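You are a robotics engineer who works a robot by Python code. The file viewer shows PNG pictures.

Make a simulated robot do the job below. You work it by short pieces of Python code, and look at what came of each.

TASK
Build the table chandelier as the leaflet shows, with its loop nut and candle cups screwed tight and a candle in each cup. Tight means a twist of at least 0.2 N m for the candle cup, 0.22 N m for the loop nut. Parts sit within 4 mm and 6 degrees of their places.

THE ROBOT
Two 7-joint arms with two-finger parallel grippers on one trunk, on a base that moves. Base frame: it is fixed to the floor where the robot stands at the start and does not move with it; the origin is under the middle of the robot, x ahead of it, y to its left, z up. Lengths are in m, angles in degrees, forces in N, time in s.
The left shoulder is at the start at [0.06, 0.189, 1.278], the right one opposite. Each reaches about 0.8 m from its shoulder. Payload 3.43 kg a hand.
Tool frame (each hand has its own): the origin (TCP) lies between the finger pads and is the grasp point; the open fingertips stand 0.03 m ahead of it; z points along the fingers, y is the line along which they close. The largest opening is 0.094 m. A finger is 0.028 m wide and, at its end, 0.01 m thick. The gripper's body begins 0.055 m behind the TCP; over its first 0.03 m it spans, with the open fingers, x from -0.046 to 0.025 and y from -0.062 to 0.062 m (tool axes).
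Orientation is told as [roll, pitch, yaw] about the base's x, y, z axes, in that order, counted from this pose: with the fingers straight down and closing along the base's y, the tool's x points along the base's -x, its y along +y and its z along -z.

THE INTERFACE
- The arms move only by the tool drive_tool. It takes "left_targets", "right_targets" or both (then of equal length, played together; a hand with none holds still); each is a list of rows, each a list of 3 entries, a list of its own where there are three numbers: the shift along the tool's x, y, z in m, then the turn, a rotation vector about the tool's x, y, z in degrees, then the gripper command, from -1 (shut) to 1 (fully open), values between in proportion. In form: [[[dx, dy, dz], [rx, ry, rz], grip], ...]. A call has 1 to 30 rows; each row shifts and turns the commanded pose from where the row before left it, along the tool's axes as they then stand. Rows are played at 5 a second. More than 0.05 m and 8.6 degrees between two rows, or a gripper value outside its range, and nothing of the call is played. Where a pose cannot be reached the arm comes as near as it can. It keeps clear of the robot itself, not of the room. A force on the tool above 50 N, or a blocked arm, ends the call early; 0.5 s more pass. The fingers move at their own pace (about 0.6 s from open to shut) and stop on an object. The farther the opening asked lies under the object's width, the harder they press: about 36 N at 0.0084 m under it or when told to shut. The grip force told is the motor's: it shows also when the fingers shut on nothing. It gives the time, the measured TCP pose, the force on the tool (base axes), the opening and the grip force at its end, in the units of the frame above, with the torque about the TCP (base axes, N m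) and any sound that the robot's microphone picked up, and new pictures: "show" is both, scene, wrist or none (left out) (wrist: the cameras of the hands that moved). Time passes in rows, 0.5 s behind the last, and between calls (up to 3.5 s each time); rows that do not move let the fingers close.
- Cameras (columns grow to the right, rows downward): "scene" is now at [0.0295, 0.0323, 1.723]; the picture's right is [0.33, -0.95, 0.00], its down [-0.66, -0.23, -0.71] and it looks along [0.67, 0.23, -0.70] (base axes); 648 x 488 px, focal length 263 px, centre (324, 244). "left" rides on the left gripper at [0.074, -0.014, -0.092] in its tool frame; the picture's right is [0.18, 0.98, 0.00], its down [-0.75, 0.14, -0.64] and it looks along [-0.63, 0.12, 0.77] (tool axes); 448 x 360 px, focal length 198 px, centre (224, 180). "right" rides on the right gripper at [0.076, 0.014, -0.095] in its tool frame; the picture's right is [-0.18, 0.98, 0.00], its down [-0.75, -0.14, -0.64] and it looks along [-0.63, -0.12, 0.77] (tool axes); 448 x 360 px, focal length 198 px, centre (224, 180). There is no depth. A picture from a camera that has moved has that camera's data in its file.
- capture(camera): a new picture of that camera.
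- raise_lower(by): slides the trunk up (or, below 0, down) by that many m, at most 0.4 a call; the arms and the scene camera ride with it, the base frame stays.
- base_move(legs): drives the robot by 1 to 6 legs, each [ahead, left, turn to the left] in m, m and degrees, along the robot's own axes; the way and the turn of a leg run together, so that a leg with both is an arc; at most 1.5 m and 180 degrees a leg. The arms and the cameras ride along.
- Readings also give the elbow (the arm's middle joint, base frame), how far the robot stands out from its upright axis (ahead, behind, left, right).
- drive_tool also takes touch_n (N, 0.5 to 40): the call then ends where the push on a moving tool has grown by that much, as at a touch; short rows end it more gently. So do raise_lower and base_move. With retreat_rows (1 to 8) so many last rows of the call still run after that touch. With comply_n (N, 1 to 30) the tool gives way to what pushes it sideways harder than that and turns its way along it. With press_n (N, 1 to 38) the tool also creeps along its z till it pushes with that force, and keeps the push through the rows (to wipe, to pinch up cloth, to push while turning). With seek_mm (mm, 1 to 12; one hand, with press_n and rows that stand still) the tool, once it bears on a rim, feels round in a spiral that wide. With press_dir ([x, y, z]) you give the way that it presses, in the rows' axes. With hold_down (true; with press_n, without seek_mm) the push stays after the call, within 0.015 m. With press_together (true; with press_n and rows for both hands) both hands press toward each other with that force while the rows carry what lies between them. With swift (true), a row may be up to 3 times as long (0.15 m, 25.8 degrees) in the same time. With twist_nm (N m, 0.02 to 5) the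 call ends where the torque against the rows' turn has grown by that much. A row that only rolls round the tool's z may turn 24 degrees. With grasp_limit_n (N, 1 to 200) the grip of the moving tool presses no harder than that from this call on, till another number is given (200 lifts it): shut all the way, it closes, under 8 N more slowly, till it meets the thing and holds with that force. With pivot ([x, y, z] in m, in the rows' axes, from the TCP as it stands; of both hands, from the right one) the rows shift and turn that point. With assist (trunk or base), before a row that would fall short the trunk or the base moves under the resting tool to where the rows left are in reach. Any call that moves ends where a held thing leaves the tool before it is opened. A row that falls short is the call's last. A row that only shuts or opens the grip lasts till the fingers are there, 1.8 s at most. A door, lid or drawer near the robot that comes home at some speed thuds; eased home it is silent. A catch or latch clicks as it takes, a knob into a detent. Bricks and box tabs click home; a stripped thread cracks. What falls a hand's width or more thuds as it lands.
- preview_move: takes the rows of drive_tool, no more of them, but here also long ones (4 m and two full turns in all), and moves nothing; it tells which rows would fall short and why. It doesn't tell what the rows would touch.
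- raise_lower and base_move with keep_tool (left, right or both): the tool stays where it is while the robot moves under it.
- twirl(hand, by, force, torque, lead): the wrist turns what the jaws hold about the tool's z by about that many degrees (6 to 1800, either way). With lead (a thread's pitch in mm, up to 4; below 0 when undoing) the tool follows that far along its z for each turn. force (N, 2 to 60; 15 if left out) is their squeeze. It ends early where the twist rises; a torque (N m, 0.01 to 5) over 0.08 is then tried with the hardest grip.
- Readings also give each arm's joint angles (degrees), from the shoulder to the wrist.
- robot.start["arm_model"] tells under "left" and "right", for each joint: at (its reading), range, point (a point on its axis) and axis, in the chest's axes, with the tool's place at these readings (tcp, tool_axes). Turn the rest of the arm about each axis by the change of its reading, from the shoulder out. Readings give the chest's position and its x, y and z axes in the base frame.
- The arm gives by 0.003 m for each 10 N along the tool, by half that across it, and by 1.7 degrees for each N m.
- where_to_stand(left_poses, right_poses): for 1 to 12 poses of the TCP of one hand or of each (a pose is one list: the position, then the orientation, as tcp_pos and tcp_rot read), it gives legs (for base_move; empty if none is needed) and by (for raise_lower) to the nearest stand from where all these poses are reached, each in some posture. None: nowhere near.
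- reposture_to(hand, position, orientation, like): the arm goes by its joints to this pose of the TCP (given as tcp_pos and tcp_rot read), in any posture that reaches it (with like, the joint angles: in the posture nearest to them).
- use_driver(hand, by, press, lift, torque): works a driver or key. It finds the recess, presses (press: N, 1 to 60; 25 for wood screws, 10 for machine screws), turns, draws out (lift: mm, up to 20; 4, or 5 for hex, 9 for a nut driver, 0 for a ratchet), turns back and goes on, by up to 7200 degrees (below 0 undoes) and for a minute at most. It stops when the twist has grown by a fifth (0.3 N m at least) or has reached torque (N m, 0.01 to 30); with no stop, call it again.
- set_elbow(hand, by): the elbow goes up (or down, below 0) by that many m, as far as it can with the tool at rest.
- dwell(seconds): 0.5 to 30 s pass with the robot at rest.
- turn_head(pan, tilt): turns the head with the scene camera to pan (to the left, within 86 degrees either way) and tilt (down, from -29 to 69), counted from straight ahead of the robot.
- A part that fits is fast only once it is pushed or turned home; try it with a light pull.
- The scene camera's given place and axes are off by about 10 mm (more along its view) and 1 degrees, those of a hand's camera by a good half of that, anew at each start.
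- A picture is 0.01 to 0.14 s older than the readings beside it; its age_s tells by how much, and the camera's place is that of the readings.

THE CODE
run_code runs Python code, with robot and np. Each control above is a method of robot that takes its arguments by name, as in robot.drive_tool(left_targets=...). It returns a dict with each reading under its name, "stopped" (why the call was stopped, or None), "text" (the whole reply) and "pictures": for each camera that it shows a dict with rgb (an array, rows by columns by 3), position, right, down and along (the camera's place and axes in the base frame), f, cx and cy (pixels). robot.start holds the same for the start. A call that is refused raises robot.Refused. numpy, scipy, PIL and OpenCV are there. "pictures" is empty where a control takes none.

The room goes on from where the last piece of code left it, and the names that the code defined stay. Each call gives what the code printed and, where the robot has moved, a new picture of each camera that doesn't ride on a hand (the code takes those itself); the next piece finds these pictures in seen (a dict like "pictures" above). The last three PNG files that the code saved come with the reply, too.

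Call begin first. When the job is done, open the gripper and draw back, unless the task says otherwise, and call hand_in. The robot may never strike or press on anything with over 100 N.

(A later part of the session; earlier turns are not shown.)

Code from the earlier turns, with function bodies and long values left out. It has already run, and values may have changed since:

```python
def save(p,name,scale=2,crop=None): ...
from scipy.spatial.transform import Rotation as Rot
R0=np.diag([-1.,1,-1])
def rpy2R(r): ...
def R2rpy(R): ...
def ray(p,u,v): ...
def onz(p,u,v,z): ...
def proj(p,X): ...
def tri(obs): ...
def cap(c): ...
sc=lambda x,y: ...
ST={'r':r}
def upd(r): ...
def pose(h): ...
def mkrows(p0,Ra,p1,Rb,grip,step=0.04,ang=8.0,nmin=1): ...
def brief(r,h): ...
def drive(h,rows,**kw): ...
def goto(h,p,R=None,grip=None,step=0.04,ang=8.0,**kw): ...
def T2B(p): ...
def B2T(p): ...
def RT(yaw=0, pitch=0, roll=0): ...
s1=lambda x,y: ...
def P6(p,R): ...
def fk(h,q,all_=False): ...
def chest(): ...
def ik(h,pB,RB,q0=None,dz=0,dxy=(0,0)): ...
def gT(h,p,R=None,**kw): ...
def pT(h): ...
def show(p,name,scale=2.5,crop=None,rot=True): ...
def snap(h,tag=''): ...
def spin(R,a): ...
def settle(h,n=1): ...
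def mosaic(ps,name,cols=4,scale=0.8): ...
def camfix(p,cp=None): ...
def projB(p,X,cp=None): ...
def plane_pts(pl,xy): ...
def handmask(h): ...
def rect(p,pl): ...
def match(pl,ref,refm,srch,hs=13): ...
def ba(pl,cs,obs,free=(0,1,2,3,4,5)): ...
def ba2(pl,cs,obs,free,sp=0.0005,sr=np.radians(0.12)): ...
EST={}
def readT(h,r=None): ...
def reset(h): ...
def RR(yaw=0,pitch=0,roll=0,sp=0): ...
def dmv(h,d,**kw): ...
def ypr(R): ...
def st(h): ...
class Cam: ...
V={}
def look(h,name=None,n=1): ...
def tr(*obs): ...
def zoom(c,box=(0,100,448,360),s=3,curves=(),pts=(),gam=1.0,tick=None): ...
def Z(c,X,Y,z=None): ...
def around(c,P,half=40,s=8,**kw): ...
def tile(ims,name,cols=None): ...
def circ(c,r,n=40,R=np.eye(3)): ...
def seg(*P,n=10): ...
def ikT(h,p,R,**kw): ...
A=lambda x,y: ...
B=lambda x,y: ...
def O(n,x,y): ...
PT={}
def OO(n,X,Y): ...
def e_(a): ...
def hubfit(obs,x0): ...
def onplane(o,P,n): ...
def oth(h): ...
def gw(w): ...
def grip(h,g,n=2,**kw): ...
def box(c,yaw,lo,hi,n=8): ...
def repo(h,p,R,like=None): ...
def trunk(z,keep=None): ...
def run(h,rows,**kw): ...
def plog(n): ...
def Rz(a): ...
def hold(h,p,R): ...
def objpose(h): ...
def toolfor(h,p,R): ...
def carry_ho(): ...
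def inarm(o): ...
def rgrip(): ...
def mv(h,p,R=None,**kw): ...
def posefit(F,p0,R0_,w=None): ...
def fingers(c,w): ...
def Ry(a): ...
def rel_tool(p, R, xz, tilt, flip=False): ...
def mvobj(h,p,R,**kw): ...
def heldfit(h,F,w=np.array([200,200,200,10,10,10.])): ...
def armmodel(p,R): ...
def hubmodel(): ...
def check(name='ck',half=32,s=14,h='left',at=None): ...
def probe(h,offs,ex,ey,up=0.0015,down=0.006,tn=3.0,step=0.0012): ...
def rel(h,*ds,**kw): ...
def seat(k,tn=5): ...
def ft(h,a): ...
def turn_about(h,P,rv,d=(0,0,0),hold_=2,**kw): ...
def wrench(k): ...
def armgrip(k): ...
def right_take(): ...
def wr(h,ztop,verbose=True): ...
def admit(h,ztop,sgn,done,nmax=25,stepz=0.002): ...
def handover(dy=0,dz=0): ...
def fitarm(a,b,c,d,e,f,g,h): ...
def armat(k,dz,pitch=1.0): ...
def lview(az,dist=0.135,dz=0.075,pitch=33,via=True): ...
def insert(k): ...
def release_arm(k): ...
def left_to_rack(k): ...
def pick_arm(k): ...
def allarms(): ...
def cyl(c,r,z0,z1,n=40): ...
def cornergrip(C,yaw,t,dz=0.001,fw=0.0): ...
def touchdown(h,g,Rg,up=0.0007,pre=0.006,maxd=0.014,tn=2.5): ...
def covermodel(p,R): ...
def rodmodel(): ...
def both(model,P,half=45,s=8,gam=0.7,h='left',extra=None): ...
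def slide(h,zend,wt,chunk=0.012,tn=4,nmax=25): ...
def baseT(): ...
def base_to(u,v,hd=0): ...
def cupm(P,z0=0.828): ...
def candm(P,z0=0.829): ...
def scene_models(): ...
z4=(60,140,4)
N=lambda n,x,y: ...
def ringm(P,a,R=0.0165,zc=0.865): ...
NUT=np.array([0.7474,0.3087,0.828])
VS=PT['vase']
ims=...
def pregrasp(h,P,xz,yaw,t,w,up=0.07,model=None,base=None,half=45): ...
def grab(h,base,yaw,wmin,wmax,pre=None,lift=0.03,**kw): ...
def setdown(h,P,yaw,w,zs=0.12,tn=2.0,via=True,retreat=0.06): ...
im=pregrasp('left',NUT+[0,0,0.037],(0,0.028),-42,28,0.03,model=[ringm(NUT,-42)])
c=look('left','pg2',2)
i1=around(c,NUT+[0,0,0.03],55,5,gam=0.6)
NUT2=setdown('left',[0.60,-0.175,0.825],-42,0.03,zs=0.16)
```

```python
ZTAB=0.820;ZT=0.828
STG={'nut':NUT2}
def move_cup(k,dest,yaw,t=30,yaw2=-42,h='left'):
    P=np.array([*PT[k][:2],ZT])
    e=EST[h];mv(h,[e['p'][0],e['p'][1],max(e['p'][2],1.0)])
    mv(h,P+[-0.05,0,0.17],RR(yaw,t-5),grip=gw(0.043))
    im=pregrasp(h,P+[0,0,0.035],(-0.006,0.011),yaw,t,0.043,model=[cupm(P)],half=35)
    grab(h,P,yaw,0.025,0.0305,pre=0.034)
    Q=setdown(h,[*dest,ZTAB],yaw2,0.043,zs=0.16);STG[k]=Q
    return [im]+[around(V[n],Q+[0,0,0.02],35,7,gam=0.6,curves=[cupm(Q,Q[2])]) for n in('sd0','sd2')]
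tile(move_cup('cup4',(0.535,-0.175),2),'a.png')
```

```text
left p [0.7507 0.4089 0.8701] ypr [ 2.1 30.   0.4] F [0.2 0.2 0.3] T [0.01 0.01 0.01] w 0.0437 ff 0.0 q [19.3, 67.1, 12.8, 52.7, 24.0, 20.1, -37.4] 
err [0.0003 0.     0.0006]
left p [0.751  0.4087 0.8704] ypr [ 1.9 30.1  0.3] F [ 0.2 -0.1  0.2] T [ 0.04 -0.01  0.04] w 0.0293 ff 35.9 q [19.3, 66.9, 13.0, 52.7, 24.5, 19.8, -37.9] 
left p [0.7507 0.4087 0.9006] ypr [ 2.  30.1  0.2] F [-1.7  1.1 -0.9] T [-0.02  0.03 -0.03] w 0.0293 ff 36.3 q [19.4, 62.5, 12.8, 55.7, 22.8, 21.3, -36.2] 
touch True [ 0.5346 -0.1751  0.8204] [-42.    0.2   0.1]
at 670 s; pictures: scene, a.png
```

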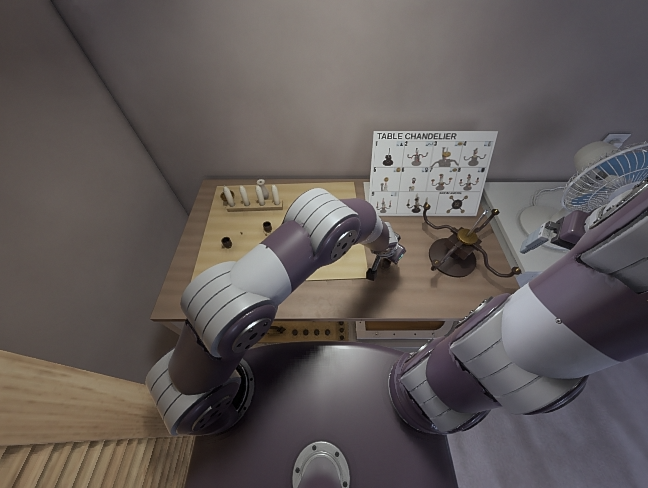

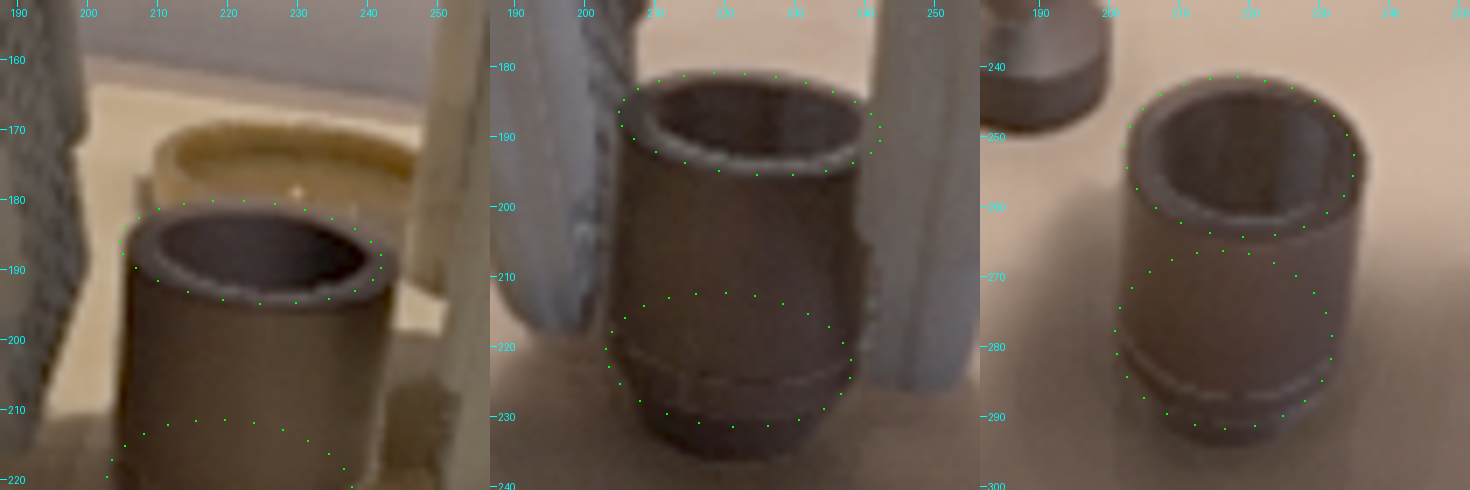

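```python
i=move_cup('cup2',(0.47,-0.175),-15,t=25)
j=move_cup('cup3',(0.415,-0.125),-20,t=22)
tile(i+j,'a.png',3)
```

```text
left p [0.678  0.2369 0.8707] ypr [-15.4  25.   -0.2] F [-0.8 -0.2  0.4] T [ 0.   -0.03  0.01] w 0.0433 ff 0.0 q [4.0, 44.3, 32.8, 69.9, 41.4, 12.2, -58.1] 
err [ 0.0002 -0.0003  0.0003]
left p [0.6785 0.2364 0.8707] ypr [-15.5  25.   -0.2] F [-0.8 -0.6 -0.3] T [ 0.   -0.01 -0.02] w 0.0291 ff 35.8 q [4.0, 44.5, 32.5, 70.0, 41.0, 12.2, -57.7] 
left p [0.678  0.2368 0.9015] ypr [-15.4  24.7   0. ] F [ 0.2 -0.6 -1. ] T [-0.03 -0.    0.01] w 0.0291 ff 36.2 q [4.1, 42.2, 27.1, 76.2, 36.8, 13.4, -53.4] 
touch True [ 0.471  -0.1755  0.8204] [-42.    0.1  -0. ]
left p [0.6104 0.371  0.8709] ypr [-20.1  22.1  -0. ] F [ 0.3  0.  -0.2] T [ 0.01  0.   -0.01] w 0.0429 ff 0.0 q [23.5, 35.1, 45.4, 67.8, 45.6, 21.2, -84.5] 
err [-0.0001  0.0002 -0.0001]
left p [0.6103 0.3712 0.8709] ypr [-20.2  22.   -0.2] F [-0.6 -1.   0.3] T [-0.01  0.02 -0.01] w 0.0289 ff 35.8 q [23.4, 35.1, 45.1, 68.0, 45.2, 21.3, -84.1] 
left p [0.6104 0.3716 0.9012] ypr [-20.2  22.   -0.1] F [-0.1 -0.  -1.4] T [0.02 0.04 0.02] w 0.0289 ff 36.1 q [23.4, 31.7, 42.4, 71.7, 41.0, 23.0, -79.6] 
touch True [ 0.4142 -0.125   0.8198] [-42.1  -0.1   0.1]
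at 727 s; pictures: scene, a.png
```

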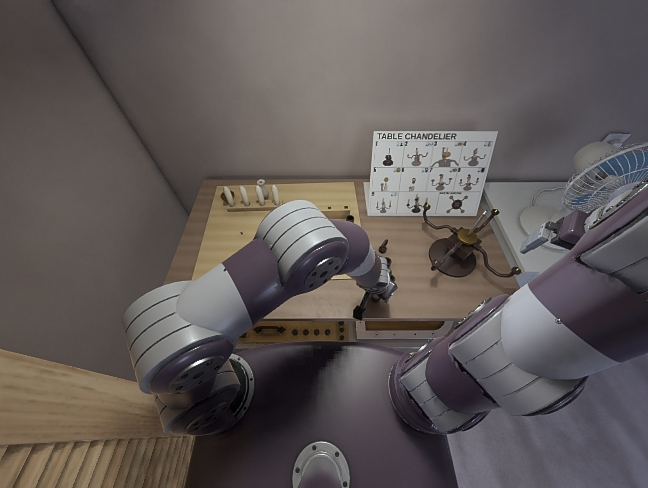

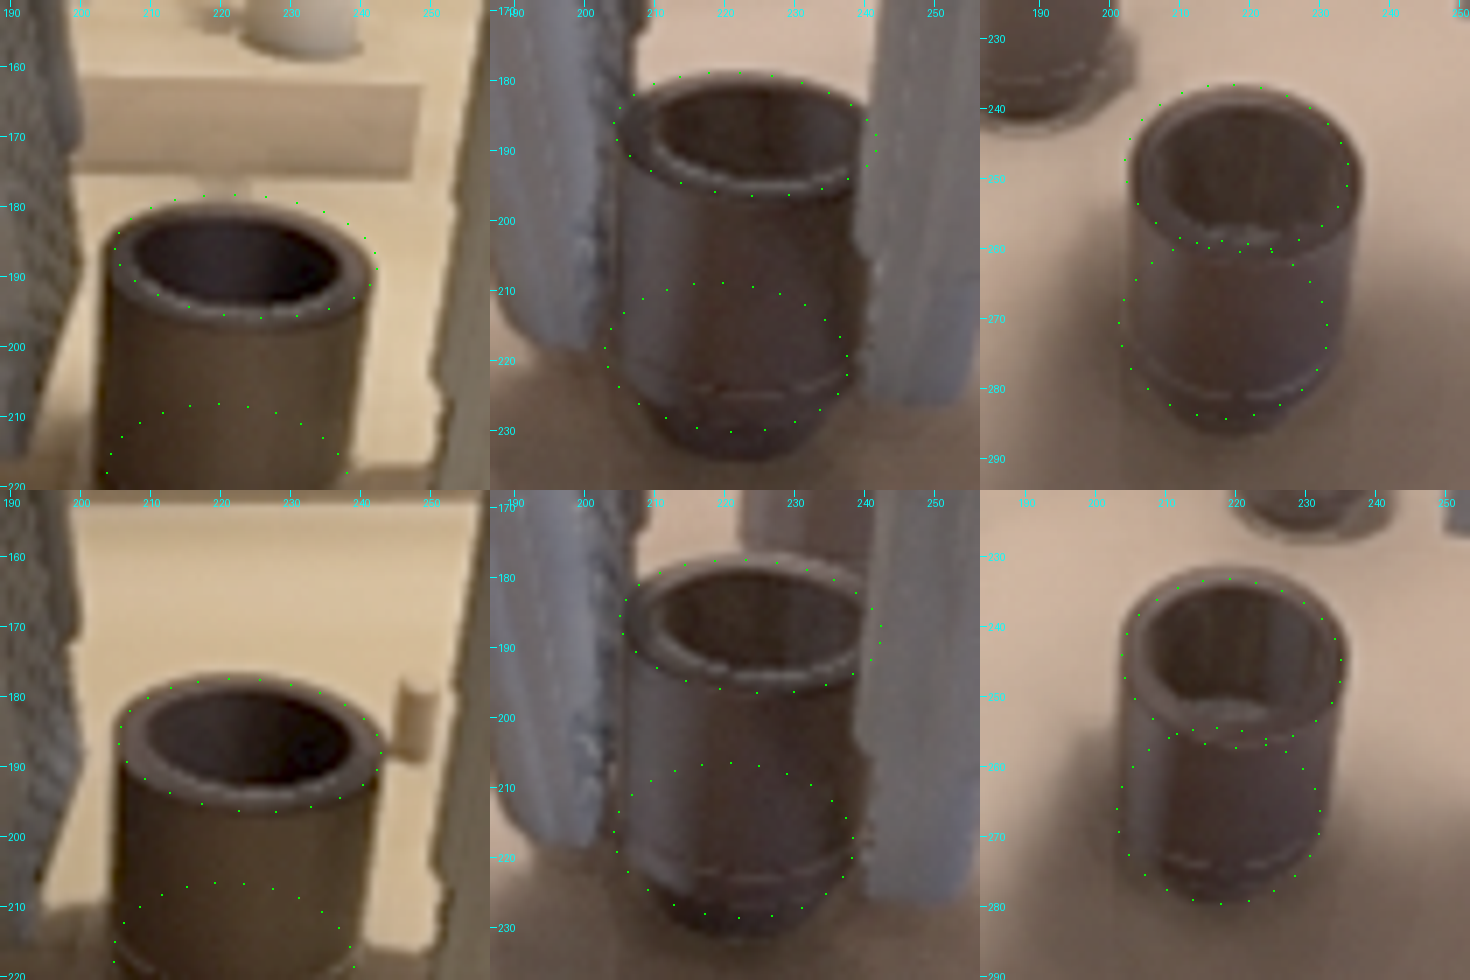

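```python
def dishm(P,z0=None):
    z0=P[2] if z0 is None else z0
    return np.vstack([circ([P[0],P[1],z0+0.008],0.028,40),circ([P[0],P[1],z0+0.002],0.004,10)])
DC=np.array([0.5159,0.3488,ZT])
r=dmv('left',[0,0,0.07])
r=mv('left',DC+[0,0,0.14],RR(-10,0),grip=gw(0.076))
r=mv('left',DC+[0,0,0.06],RR(-10,0),hold=1);st('left')
c=look('left','pg',2);around(c,DC,50,8,gam=0.7,curves=[dishm(DC)]).save('a.png')
```

```text
left p [0.5163 0.3498 0.8886] ypr [-10.1  -0.    0.1] F [-0.6 -0.7  0.5] T [ 0.02 -0.   -0.02] w 0.0764 ff 0.1 q [18.1, 35.8, 24.7, 95.7, -0.1, 23.6, -27.6]
at 733 s; pictures: scene, a.png
```

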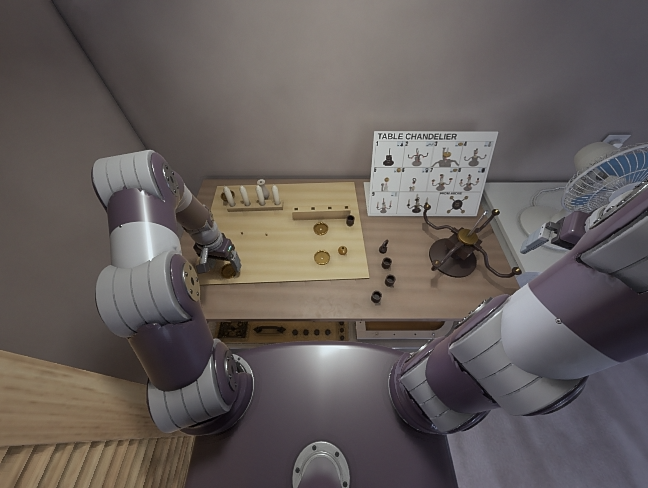

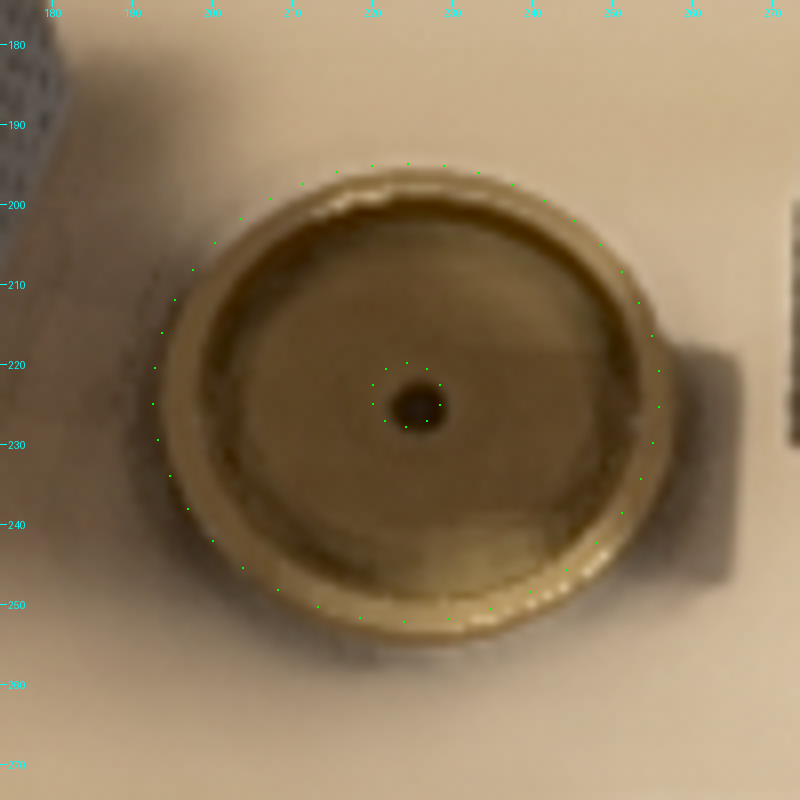

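```python
X=c.onz(*Z(c,419,407)[1:],ZT+0.002);print(X);DC=np.array([X[0],X[1],ZT])
g=cornergrip(DC,-10,0)
r=touchdown('left',g,RR(-10,0),up=0.0008)
grab('left',np.array([DC[0],DC[1],ZT]),-10,0.053,0.0595,pre=0.064,lift=0.021)
c=look('left','pg2',2);p,R=objpose('left');i1=around(c,p,50,5,gam=0.7,curves=[dishm(p)])
STG['dC']=Q=setdown('left',[0.42,-0.04,ZTAB],-70,0.072,zs=0.10)
tile([i1]+[around(V[n],Q,50,5,gam=0.7,curves=[dishm(Q)]) for n in('sd0','sd2')],'a.png')
```

```text
[0.5144 0.3473 0.83  ]
touch True [-0.0011 -0.0008 -0.0019]
left p [0.5268 0.3444 0.8591] ypr [-10.1   0.4   0.1] F [-0.1  1.2  0.3] T [0.01 0.   0.02] w 0.0764 ff 0.0 q [16.8, 40.8, 25.4, 92.0, 0.1, 21.2, -26.6] 
left p [0.5269 0.3444 0.8595] ypr [-10.    0.2   0.1] F [ 0.3  0.6 -0.5] T [-0.05 -0.01  0.01] w 0.0541 ff 36.3 q [16.8, 41.0, 25.3, 91.8, -0.2, 21.6, -26.2] 
left p [0.5266 0.3445 0.8804] ypr [-10.1   0.3   0.2] F [-0.3  0.2 -0.4] T [0.01 0.01 0.01] w 0.0541 ff 35.6 q [16.9, 38.0, 24.6, 93.4, -0.1, 23.7, -26.4] 
touch True [ 0.4208 -0.0386  0.8198] [-70.1  -0.1   0. ]
at 753 s; pictures: scene, a.png
```

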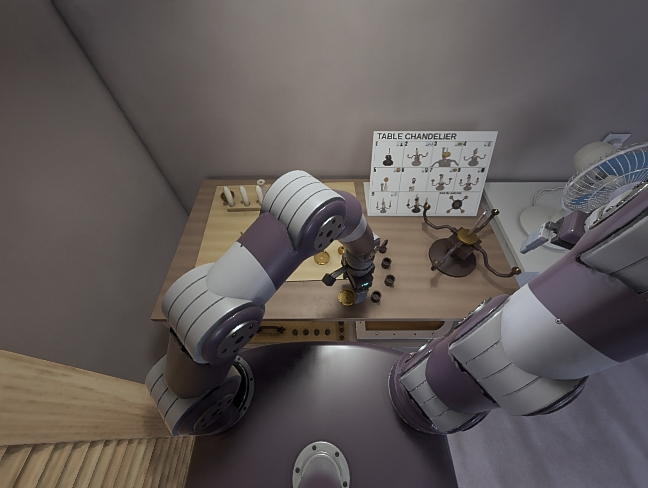

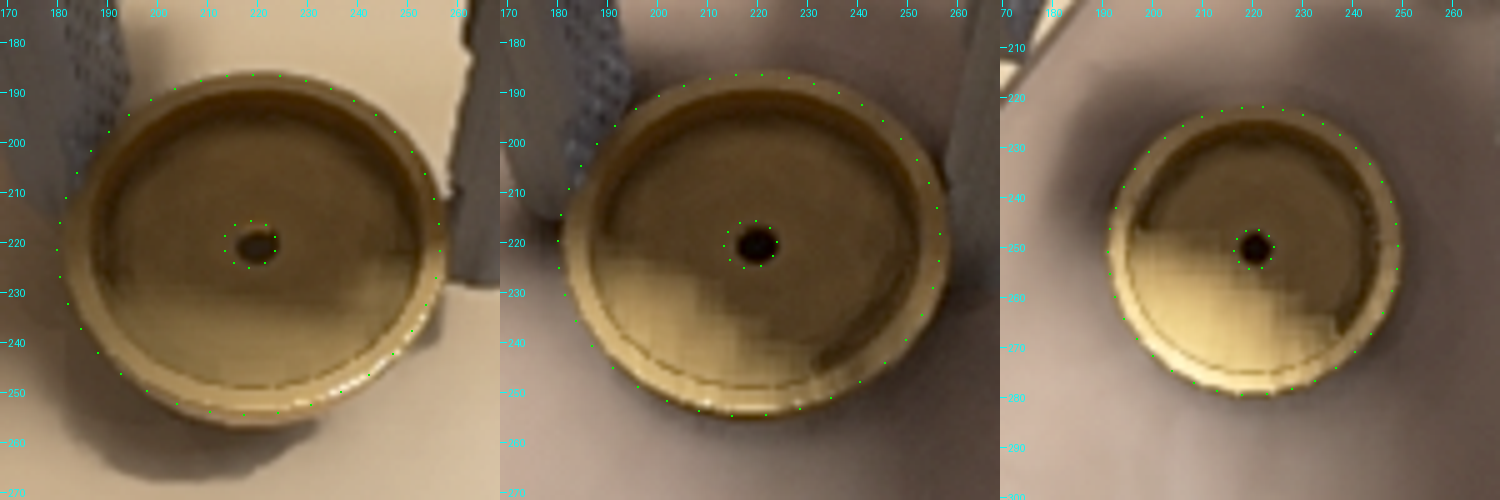

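```python
CAND={'c1':np.array([0.8083,0.2102]),'c2':np.array([0.806,0.269]),'c3':np.array([0.803,0.3273]),'c4':np.array([0.8022,0.3852])}
def candm(P,z0=0.829): return np.vstack([cyl(P,0.0105,z0+0.02,z0+0.096,20),circ([P[0],P[1],z0+0.109],0.003,8)])
def pre_candle(k,yaw=-5,t=32):
    P=np.r_[CAND[k],0.829]
    e=EST['left'];mv('left',[e['p'][0],e['p'][1],max(e['p'][2],1.02)])
    mv('left',P+[-0.07,0,0.2],RR(yaw-10,t-4),grip=gw(0.037))
    return pregrasp('left',P+[0,0,0.096],(-0.005,0.012),yaw,t,0.037,up=0.055,model=[candm(P)],half=45)
im=pre_candle('c1',-12);im.save('a.png')
```

```text
left p [0.7982 0.2127 0.9326] ypr [-12.   32.    0.2] F [-0.3  0.4 -0.3] T [0.01 0.02 0.  ] w 0.0369 ff 0.1 q [0.8, 63.4, 10.3, 51.2, 15.6, 24.4, -24.8] 
err [0.0003 0.0003 0.    ]
at 762 s; pictures: scene, a.png
```

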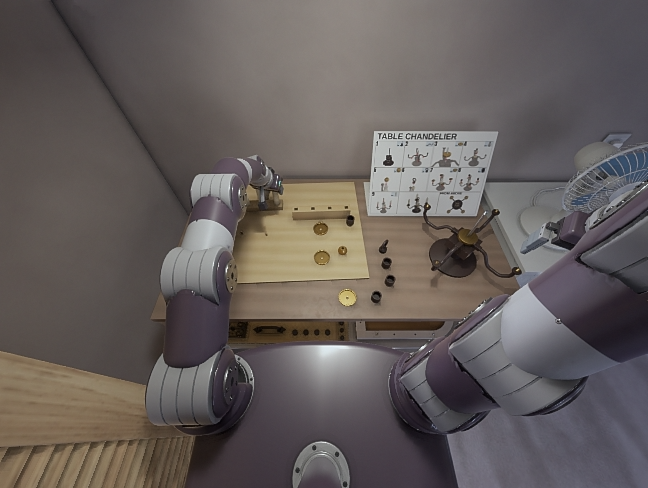

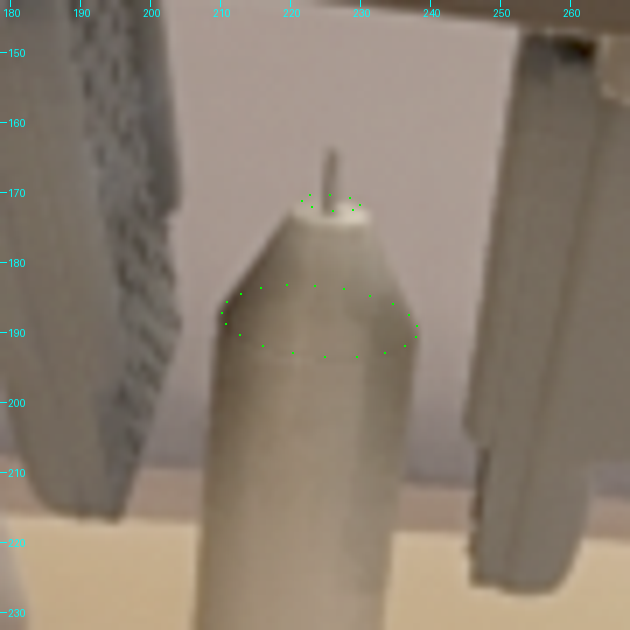

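```python
P=np.r_[CAND['c1'],0.829]
grab('left',P,-12,0.018,0.023,pre=0.027,lift=0.036,grasp_limit_n=18)
c=look('left','pg2',2);p,R=objpose('left');around(c,p+[0,0,0.045],70,6,gam=0.7,curves=[candm(p,p[2]),circ(p,0.0105,20)]).save('a.png')
```

```text
left p [0.7986 0.2129 0.9326] ypr [-12.1  31.8   0.4] F [ 0.4 -0.  -0.3] T [ 0.    0.   -0.02] w 0.0208 ff 16.9 q [0.7, 63.7, 10.0, 50.9, 15.0, 24.8, -24.2] 
left p [0.7987 0.2126 0.9686] ypr [-12.1  31.7   0.3] F [-0.1 -0.   0. ] T [0.03 0.   0.  ] w 0.0208 ff 16.3 q [0.7, 59.9, 9.1, 52.5, 13.4, 27.8, -22.4]
at 767 s; pictures: scene, a.png
```

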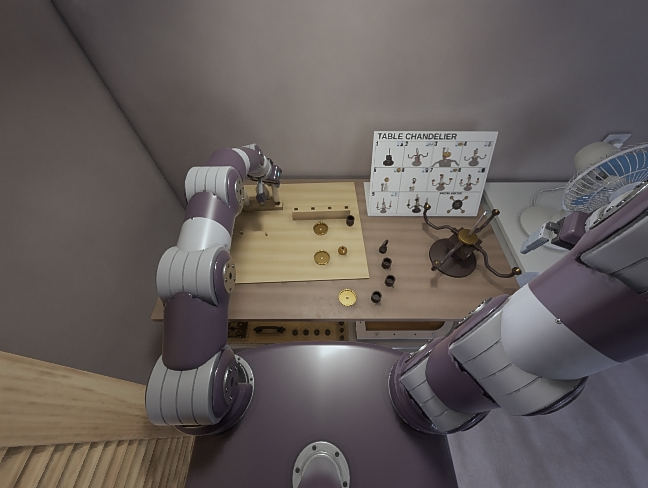

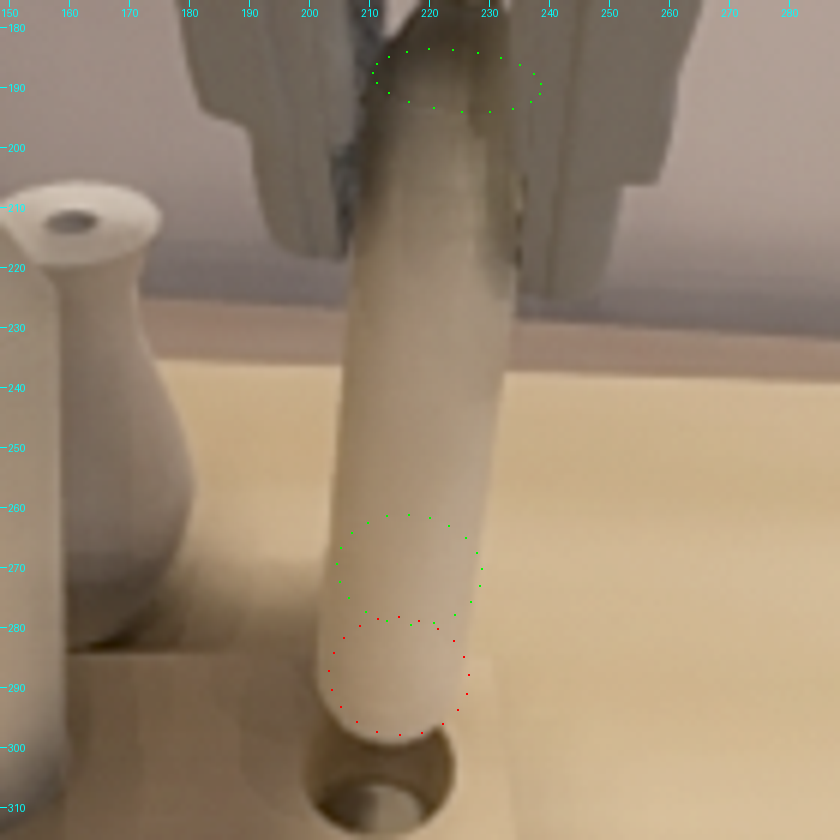

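```python
def put_candle(k,dest):
    Q=setdown('left',[*dest,0.829],-25,0.04,zs=0.06,tn=1.5,retreat=0.06);STG[k]=Q
    return [around(V[n],Q+[0,0,0.06],65,4,gam=0.7,curves=[candm(Q,Q[2]),circ(Q,0.0105,20)]) for n in('sd0','sd1','sd2')]
tile(put_candle('c1',(0.58,0.16)),'a.png')
```

```text
touch True [0.5806 0.1597 0.8294] [-24.7  -0.1   0.1]
at 777 s; pictures: scene, a.png
```

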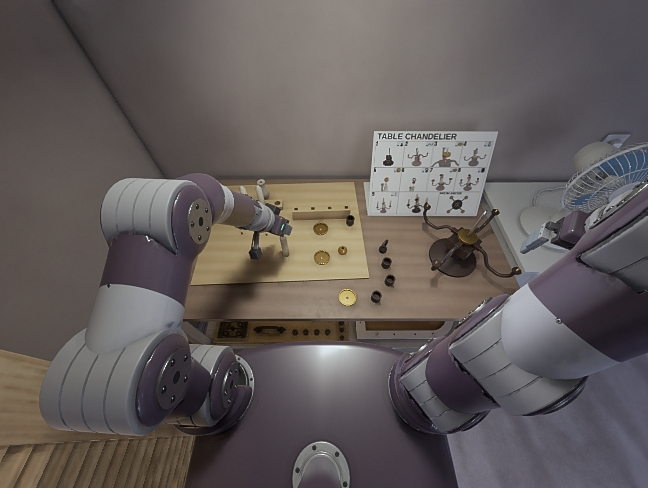

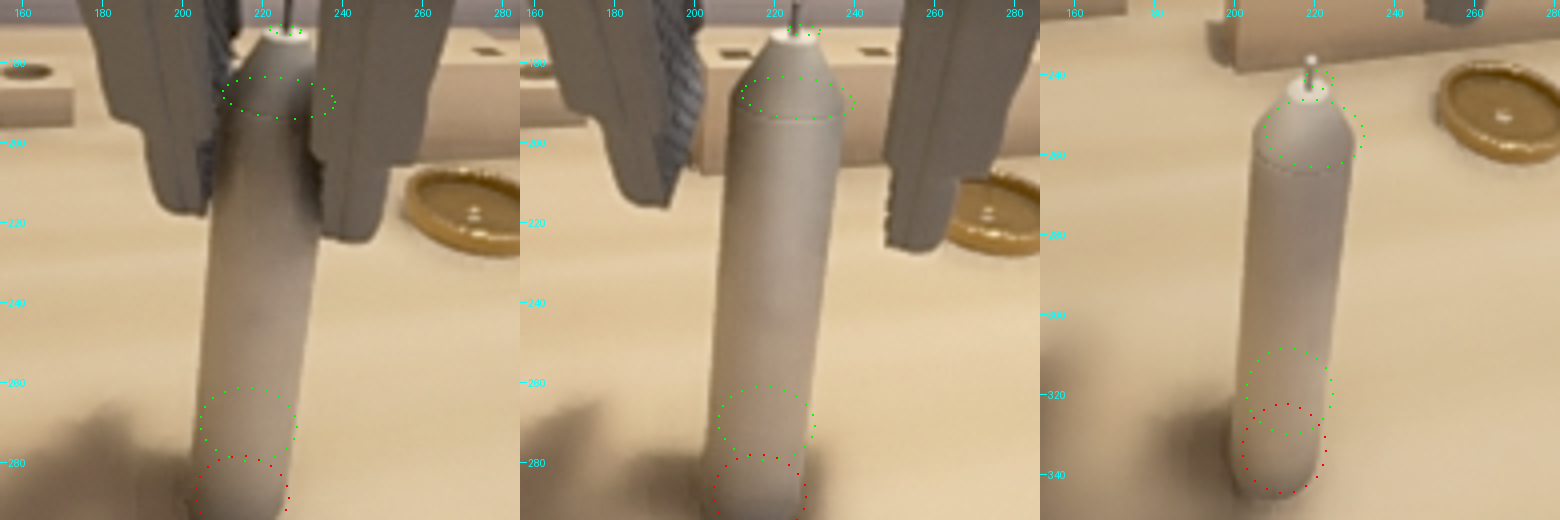

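```python
print(ST['r']['stands out'],ST['r']['left_joint angles'])
ims=[]
for k,yaw,dest in[('c2',-8,(0.58,0.222)),('c3',-3,(0.58,0.284))]:
    im=pre_candle(k,yaw);P=np.r_[CAND[k],0.829]
    grab('left',P,yaw,0.018,0.023,pre=0.027,lift=0.036,grasp_limit_n=18)
    ims+=[im.resize((520,520))]+put_candle(k,dest)[1:];print(ST['r']['stands out'],ST['r']['left_joint angles'])
tile(ims,'a.png',3)
```

```text
[0.525, 0.26, 0.257, 0.534] [-3.5, -4.7, 62.4, 85.6, 57.9, 12.2, -75.3]
left p [0.7955 0.2706 0.9333] ypr [-8.2 32.   0.1] F [ 0.2  0.5 -0.4] T [-0.02 -0.01  0.02] w 0.0371 ff 0.0 q [6.1, 60.1, 16.7, 47.2, 16.8, 25.5, -27.0] 
err [-0.      0.0001  0.0008]
left p [0.795  0.27   0.9341] ypr [-7.9 32.3  0.2] F [ 0.6 -0.1 -0.2] T [ 0.05 -0.04  0.02] w 0.0207 ff 17.3 q [5.9, 59.5, 17.2, 47.9, 16.7, 24.5, -26.6] 
left p [0.7951 0.2698 0.9701] ypr [-7.9 32.3  0.1] F [0.1 0.  0.4] T [-0.    0.01  0.  ] w 0.0207 ff 18.0 q [6.0, 56.4, 15.8, 48.9, 14.9, 27.9, -24.6] 
touch True [0.5808 0.2224 0.8288] [-24.6  -0.    0.1]
[0.523, 0.26, 0.284, 0.533] [7.2, -7.9, 67.1, 82.3, 58.3, 18.7, -84.1]
left p [0.7928 0.328  0.9322] ypr [-2.7 31.8  0. ] F [-0.5  0.6 -1.1] T [0.   0.   0.02] w 0.0373 ff 0.1 q [11.0, 60.4, 20.0, 41.7, 15.3, 27.5, -25.0] 
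err [ 0.0004  0.0002 -0.0003]
left p [0.793  0.3282 0.9319] ypr [-2.8 31.9  0. ] F [ 0.6 -0.6 -0.1] T [-0.04 -0.03  0.01] w 0.0208 ff 17.2 q [11.1, 60.3, 20.1, 41.8, 15.4, 27.4, -25.2] 
left p [0.7932 0.3276 0.9679] ypr [-2.8 31.9  0.1] F [ 0.2 -0.8  0.3] T [-0.03 -0.02 -0.01] w 0.0208 ff 17.7 q [11.0, 56.5, 19.3, 43.5, 13.9, 30.2, -23.3] 
SHORT left [-0.0026 -0.0005 -0.0037]
touch True [0.5802 0.2838 0.8296] [-24.9   0.4   0. ]
[0.523, 0.26, 0.346, 0.533] [17.8, -5.7, 68.7, 76.9, 55.7, 25.6, -90.3]
at 822 s; pictures: scene, a.png
```

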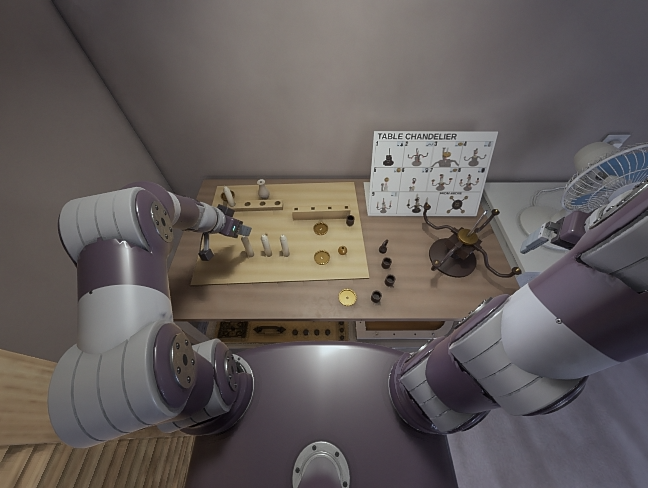

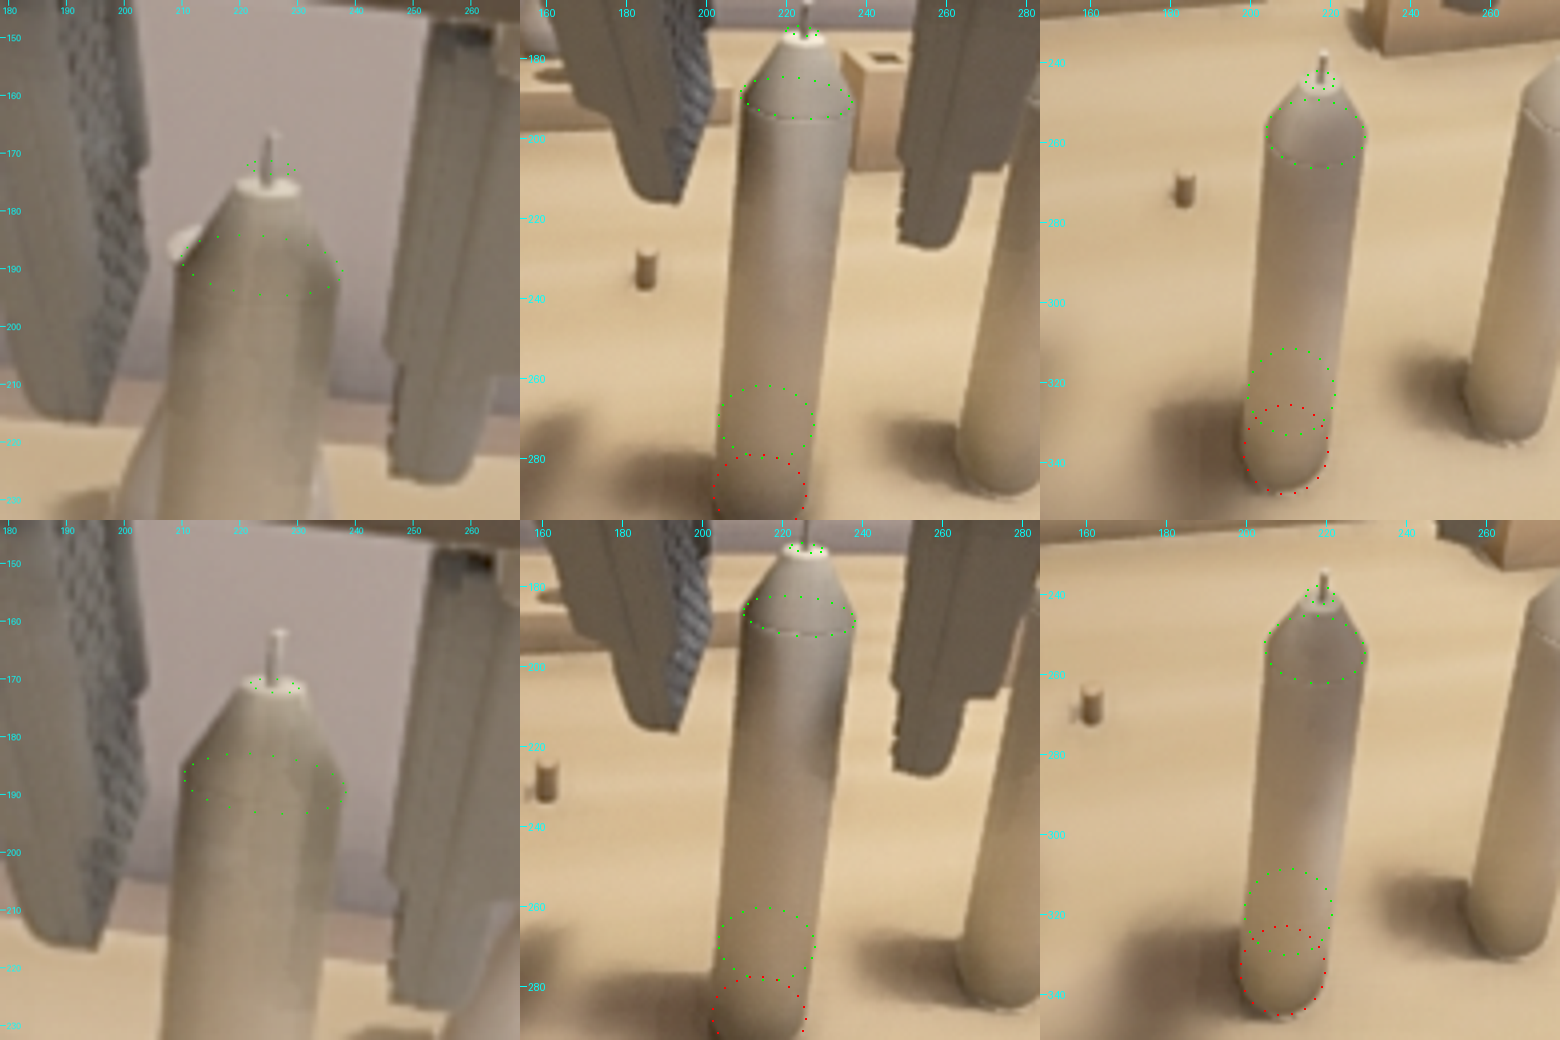

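```python
k='c4';yaw=5
im=pre_candle(k,yaw,34);P=np.r_[CAND[k],0.829]
grab('left',P,yaw,0.018,0.023,pre=0.027,lift=0.036,grasp_limit_n=18)
r=mvobj('left',[0.78,0.37,0.97],Rz(-5),step=0.03)
Q=setdown('left',[0.512,0.25,0.829],-30,0.04,zs=0.14,tn=1.5,retreat=0.08);STG[k]=Q
print(ST['r']['stands out'],ST['r']['left_joint angles'])
tile([im.resize((520,520))]+[around(V[n],Q+[0,0,0.06],65,4,gam=0.7,curves=[candm(Q,Q[2]),circ(Q,0.0105,20)]) for n in('sd1','sd2')],'a.png')
DD=np.array([0.8655,0.42,ZT])
for dz in(-0.05,-0.1,-0.14):
    print(dz,[ikT('left',cornergrip(DD,14,t),RR(14,t),dz=dz,q0=[14,70,0,40,0,20,0]) for t in(42,45,48)])
```

```text
left p [0.7918 0.3841 0.9329] ypr [ 5.3 34.  -0.1] F [-0.5  0.2 -0.2] T [ 0.01 -0.02  0.01] w 0.0369 ff 0.0 q [15.4, 60.7, 22.4, 37.9, 12.9, 25.9, -19.6] 
err [ 0.0004 -0.0001  0.0007]
left p [0.7917 0.3837 0.9326] ypr [ 5.3 33.7  0. ] F [ 0.5  0.1 -0.7] T [ 0.    0.02 -0.02] w 0.0205 ff 16.7 q [15.3, 61.1, 22.0, 37.7, 12.3, 26.3, -19.1] 
left p [0.7917 0.3834 0.9687] ypr [ 5.3 33.7  0. ] F [-0.2 -0.6 -1.3] T [-0.01  0.03  0.  ] w 0.0205 ff 16.5 q [15.3, 56.8, 21.4, 39.7, 11.2, 29.2, -17.7] 
touch True [0.5115 0.2501 0.8281] [-29.8   0.1   0. ]
[0.456, 0.26, 0.319, 0.533] [17.6, -6.9, 49.2, 110.0, 83.2, 24.0, -123.9]
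-0.05 [(array([ 15.,  99., -12.,  20.,   1.,  30.,  -2.]), 9.2), (array([ 15., 100., -12.,  20.,   2.,  28.,  -2.]), 2.4), (array([15., 90., -3., 28.,  3., 17., -3.]), 0.0)]
-0.1 [(array([ 15.,  94., -12.,  20.,   1.,  36.,  -2.]), 4.4), (array([15., 86., -5., 28.,  2., 27., -2.]), 0.0), (array([15., 80., -0., 35.,  3., 18., -3.]), 0.0)]
-0.14 [(array([ 15.,  90., -12.,  20.,   1.,  40.,  -1.]), 3.1), (array([15., 80., -5., 30.,  2., 29., -2.]), 0.0), (array([15., 75., -0., 37.,  2., 20., -3.]), 0.0)]
at 848 s; pictures: scene, a.png
```

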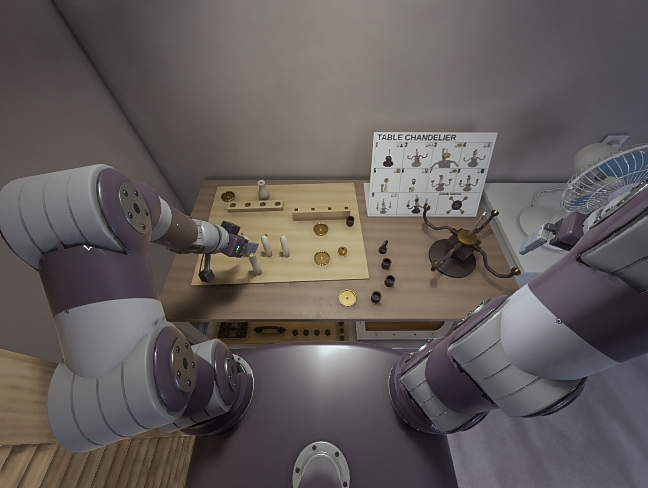

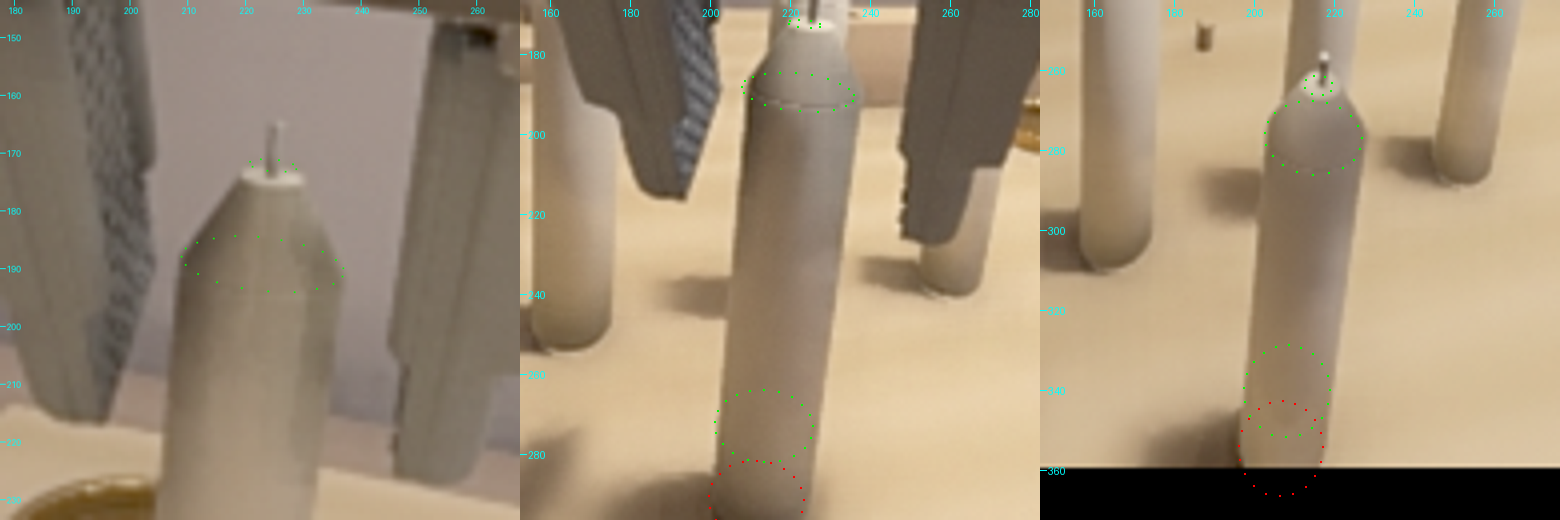

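```python
r=mv('left',[0.55,0.30,1.10],RR(-15,28))
r=mv('left',[0.74,0.38,1.11],RR(10,35),grip=gw(0.076),grasp_limit_n=200);st('left')
r=trunk(1.06);st('left');st('right')
g=cornergrip(DD,14,47);Rg=RR(14,47)
r=mv('left',g+[-0.03,-0.007,0.09],RR(14,44),step=0.02);st('left')
r=mv('left',g+[0,0,0.03],Rg,step=0.015,hold=2,touch_n=5);st('left');print(ST['r']['stands out'])
c=look('left','pg',2);zoom(c,(130,160,330,330),6,gam=0.7,curves=[dishm(DD)]).save('a.png')
```

```text
left p [0.74   0.3809 1.1097] ypr [10.5 35.3  0.2] F [ 0.  -0.6  0.4] T [ 0.   -0.01 -0.01] w 0.0757 ff 0.1 q [15.4, 42.6, -2.4, 77.0, 5.4, 27.6, -8.5] 
left p [0.7397 0.3798 1.0158] ypr [10.4 35.4  0.2] F [-0.7 -0.1 -0.2] T [ 0.01  0.   -0.03] w 0.0757 ff 0.0 q [15.4, 43.6, -4.2, 78.0, 5.4, 27.3, -8.5] 
right p [ 0.3613 -0.4311  1.0688] ypr [-30.3  14.8  -0.2] F [-0.3  0.7 -0.7] T [-0.02  0.01  0.01] w 0.0938 ff 0.1 q [55.5, 3.1, 3.0, 114.1, 8.6, 46.6, -30.9] 
left p [0.8215 0.4121 0.951 ] ypr [14.1 43.8 -0.3] F [-0.1 -0.3  1. ] T [ 0.01  0.   -0.01] w 0.0757 ff 0.0 q [15.6, 64.6, -5.6, 55.8, 3.0, 21.3, -3.6] 
left p [0.8545 0.416  0.8887] ypr [13.7 47.2  0.3] F [-1.2  0.5 -0.9] T [ 0.01  0.02 -0.03] w 0.0757 ff 0.0 q [15.1, 80.1, -7.3, 39.8, 1.5, 20.3, -2.0] 
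[0.81, 0.26, 0.432, 0.533]
at 858 s; pictures: scene, a.png
```

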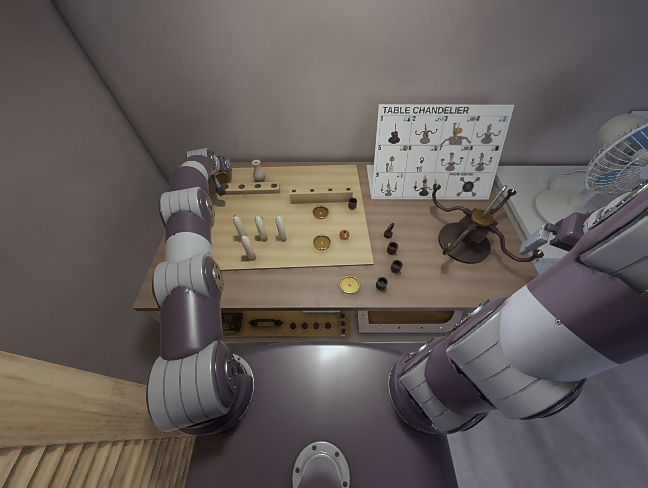

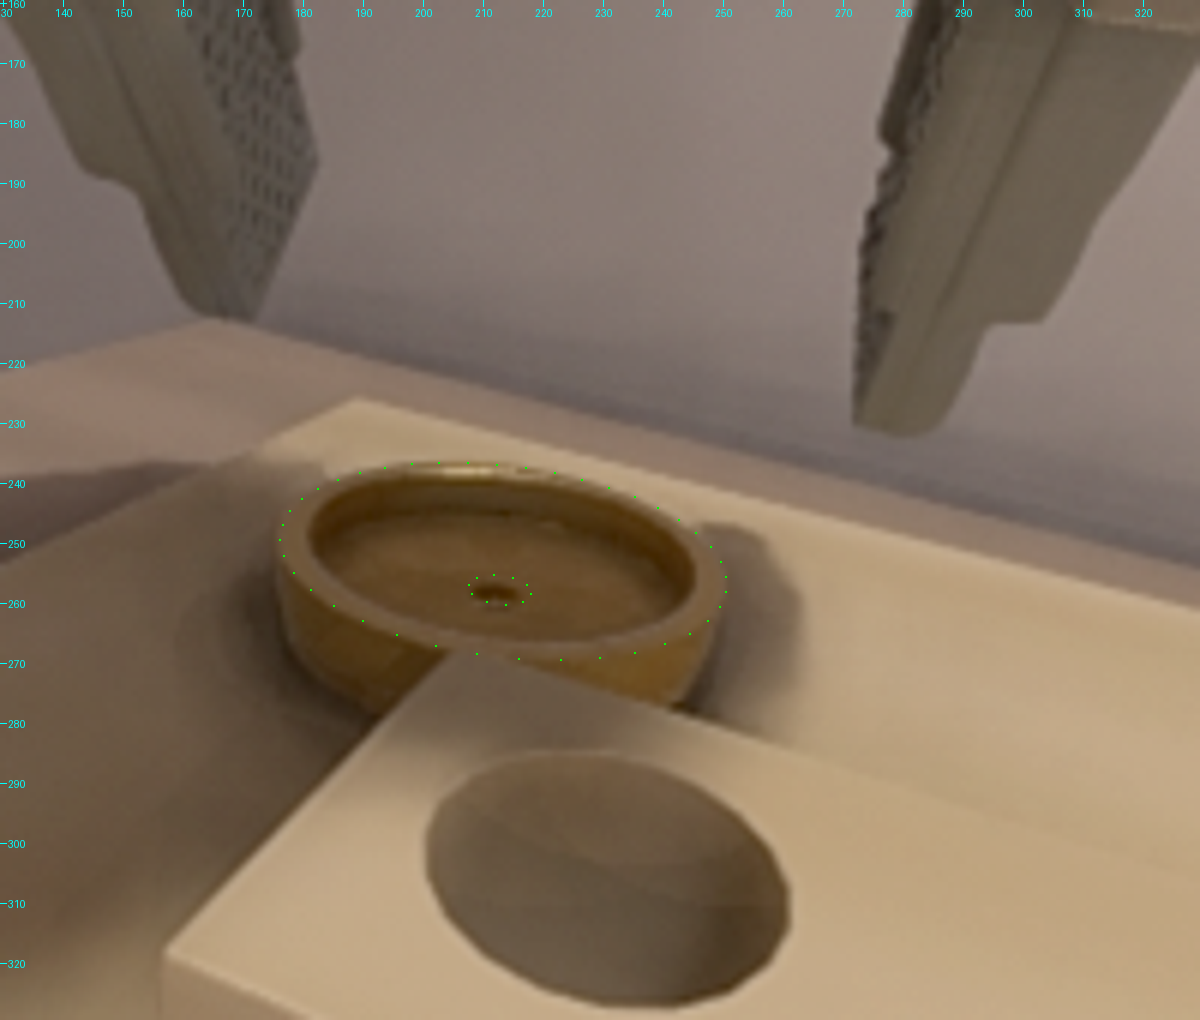

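```python
r=touchdown('left',g+0.0005*e_(104)+0.001*e_(14),Rg,up=0.0006)
assert EST['left']['p'][2]-g[2]<0.0025
grab('left',DD,14,0.053,0.0595,pre=0.064,lift=0.021)
c=look('left','pg2',2);p,R=objpose('left');around(c,p,50,7,gam=0.7,curves=[dishm(p)]).save('a.png')
for y in(-45,-60,-75):
    gg,Rr=toolfor('left',[0.43,0.055,ZTAB],Rz(y));print(y,[ikT('left',gg,Rr,dz=dz,q0=[-10,20,50,100,90,30,-120]) for dz in(0.1,0.2)])
```

```text
touch True [-0.0012  0.0005 -0.0016]
left p [0.8524 0.4181 0.8591] ypr [14.2 46.8  0. ] F [-0.1  0.1  1.4] T [ 0.06 -0.01 -0.02] w 0.0757 ff 0.1 q [15.4, 83.7, -6.6, 37.4, 1.9, 18.6, -2.2] 
left p [0.8525 0.4182 0.8591] ypr [14.2 47.1 -0.1] F [0.  0.  0.9] T [-0.03  0.05 -0.02] w 0.0541 ff 35.9 q [15.3, 83.2, -6.3, 38.0, 1.9, 17.9, -2.3] 
left p [0.8527 0.418  0.8797] ypr [14.2 47.1 -0.1] F [-0.5 -0.1  0. ] T [ 0.01 -0.01  0.  ] w 0.0541 ff 36.0 q [15.3, 80.5, -6.4, 39.6, 1.8, 19.0, -2.1] 
-45 [(array([ -15.,    1.,   94.,   83.,  144.,   44., -171.]), 22.6), (array([ -14.,   33.,   94.,   56.,  143.,   47., -171.]), 33.5)]
-60 [(array([  -8.,    4.,   94.,   77.,  122.,   44., -171.]), 11.3), (array([  -7.,   35.,   94.,   50.,  120.,   45., -171.]), 22.5)]
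-75 [(array([  -4.,   10.,   90.,   73.,  103.,   45., -171.]), 0.0), (array([  -4.,   37.,   94.,   44.,  102.,   46., -171.]), 6.0)]
at 867 s; pictures: scene, a.png
```

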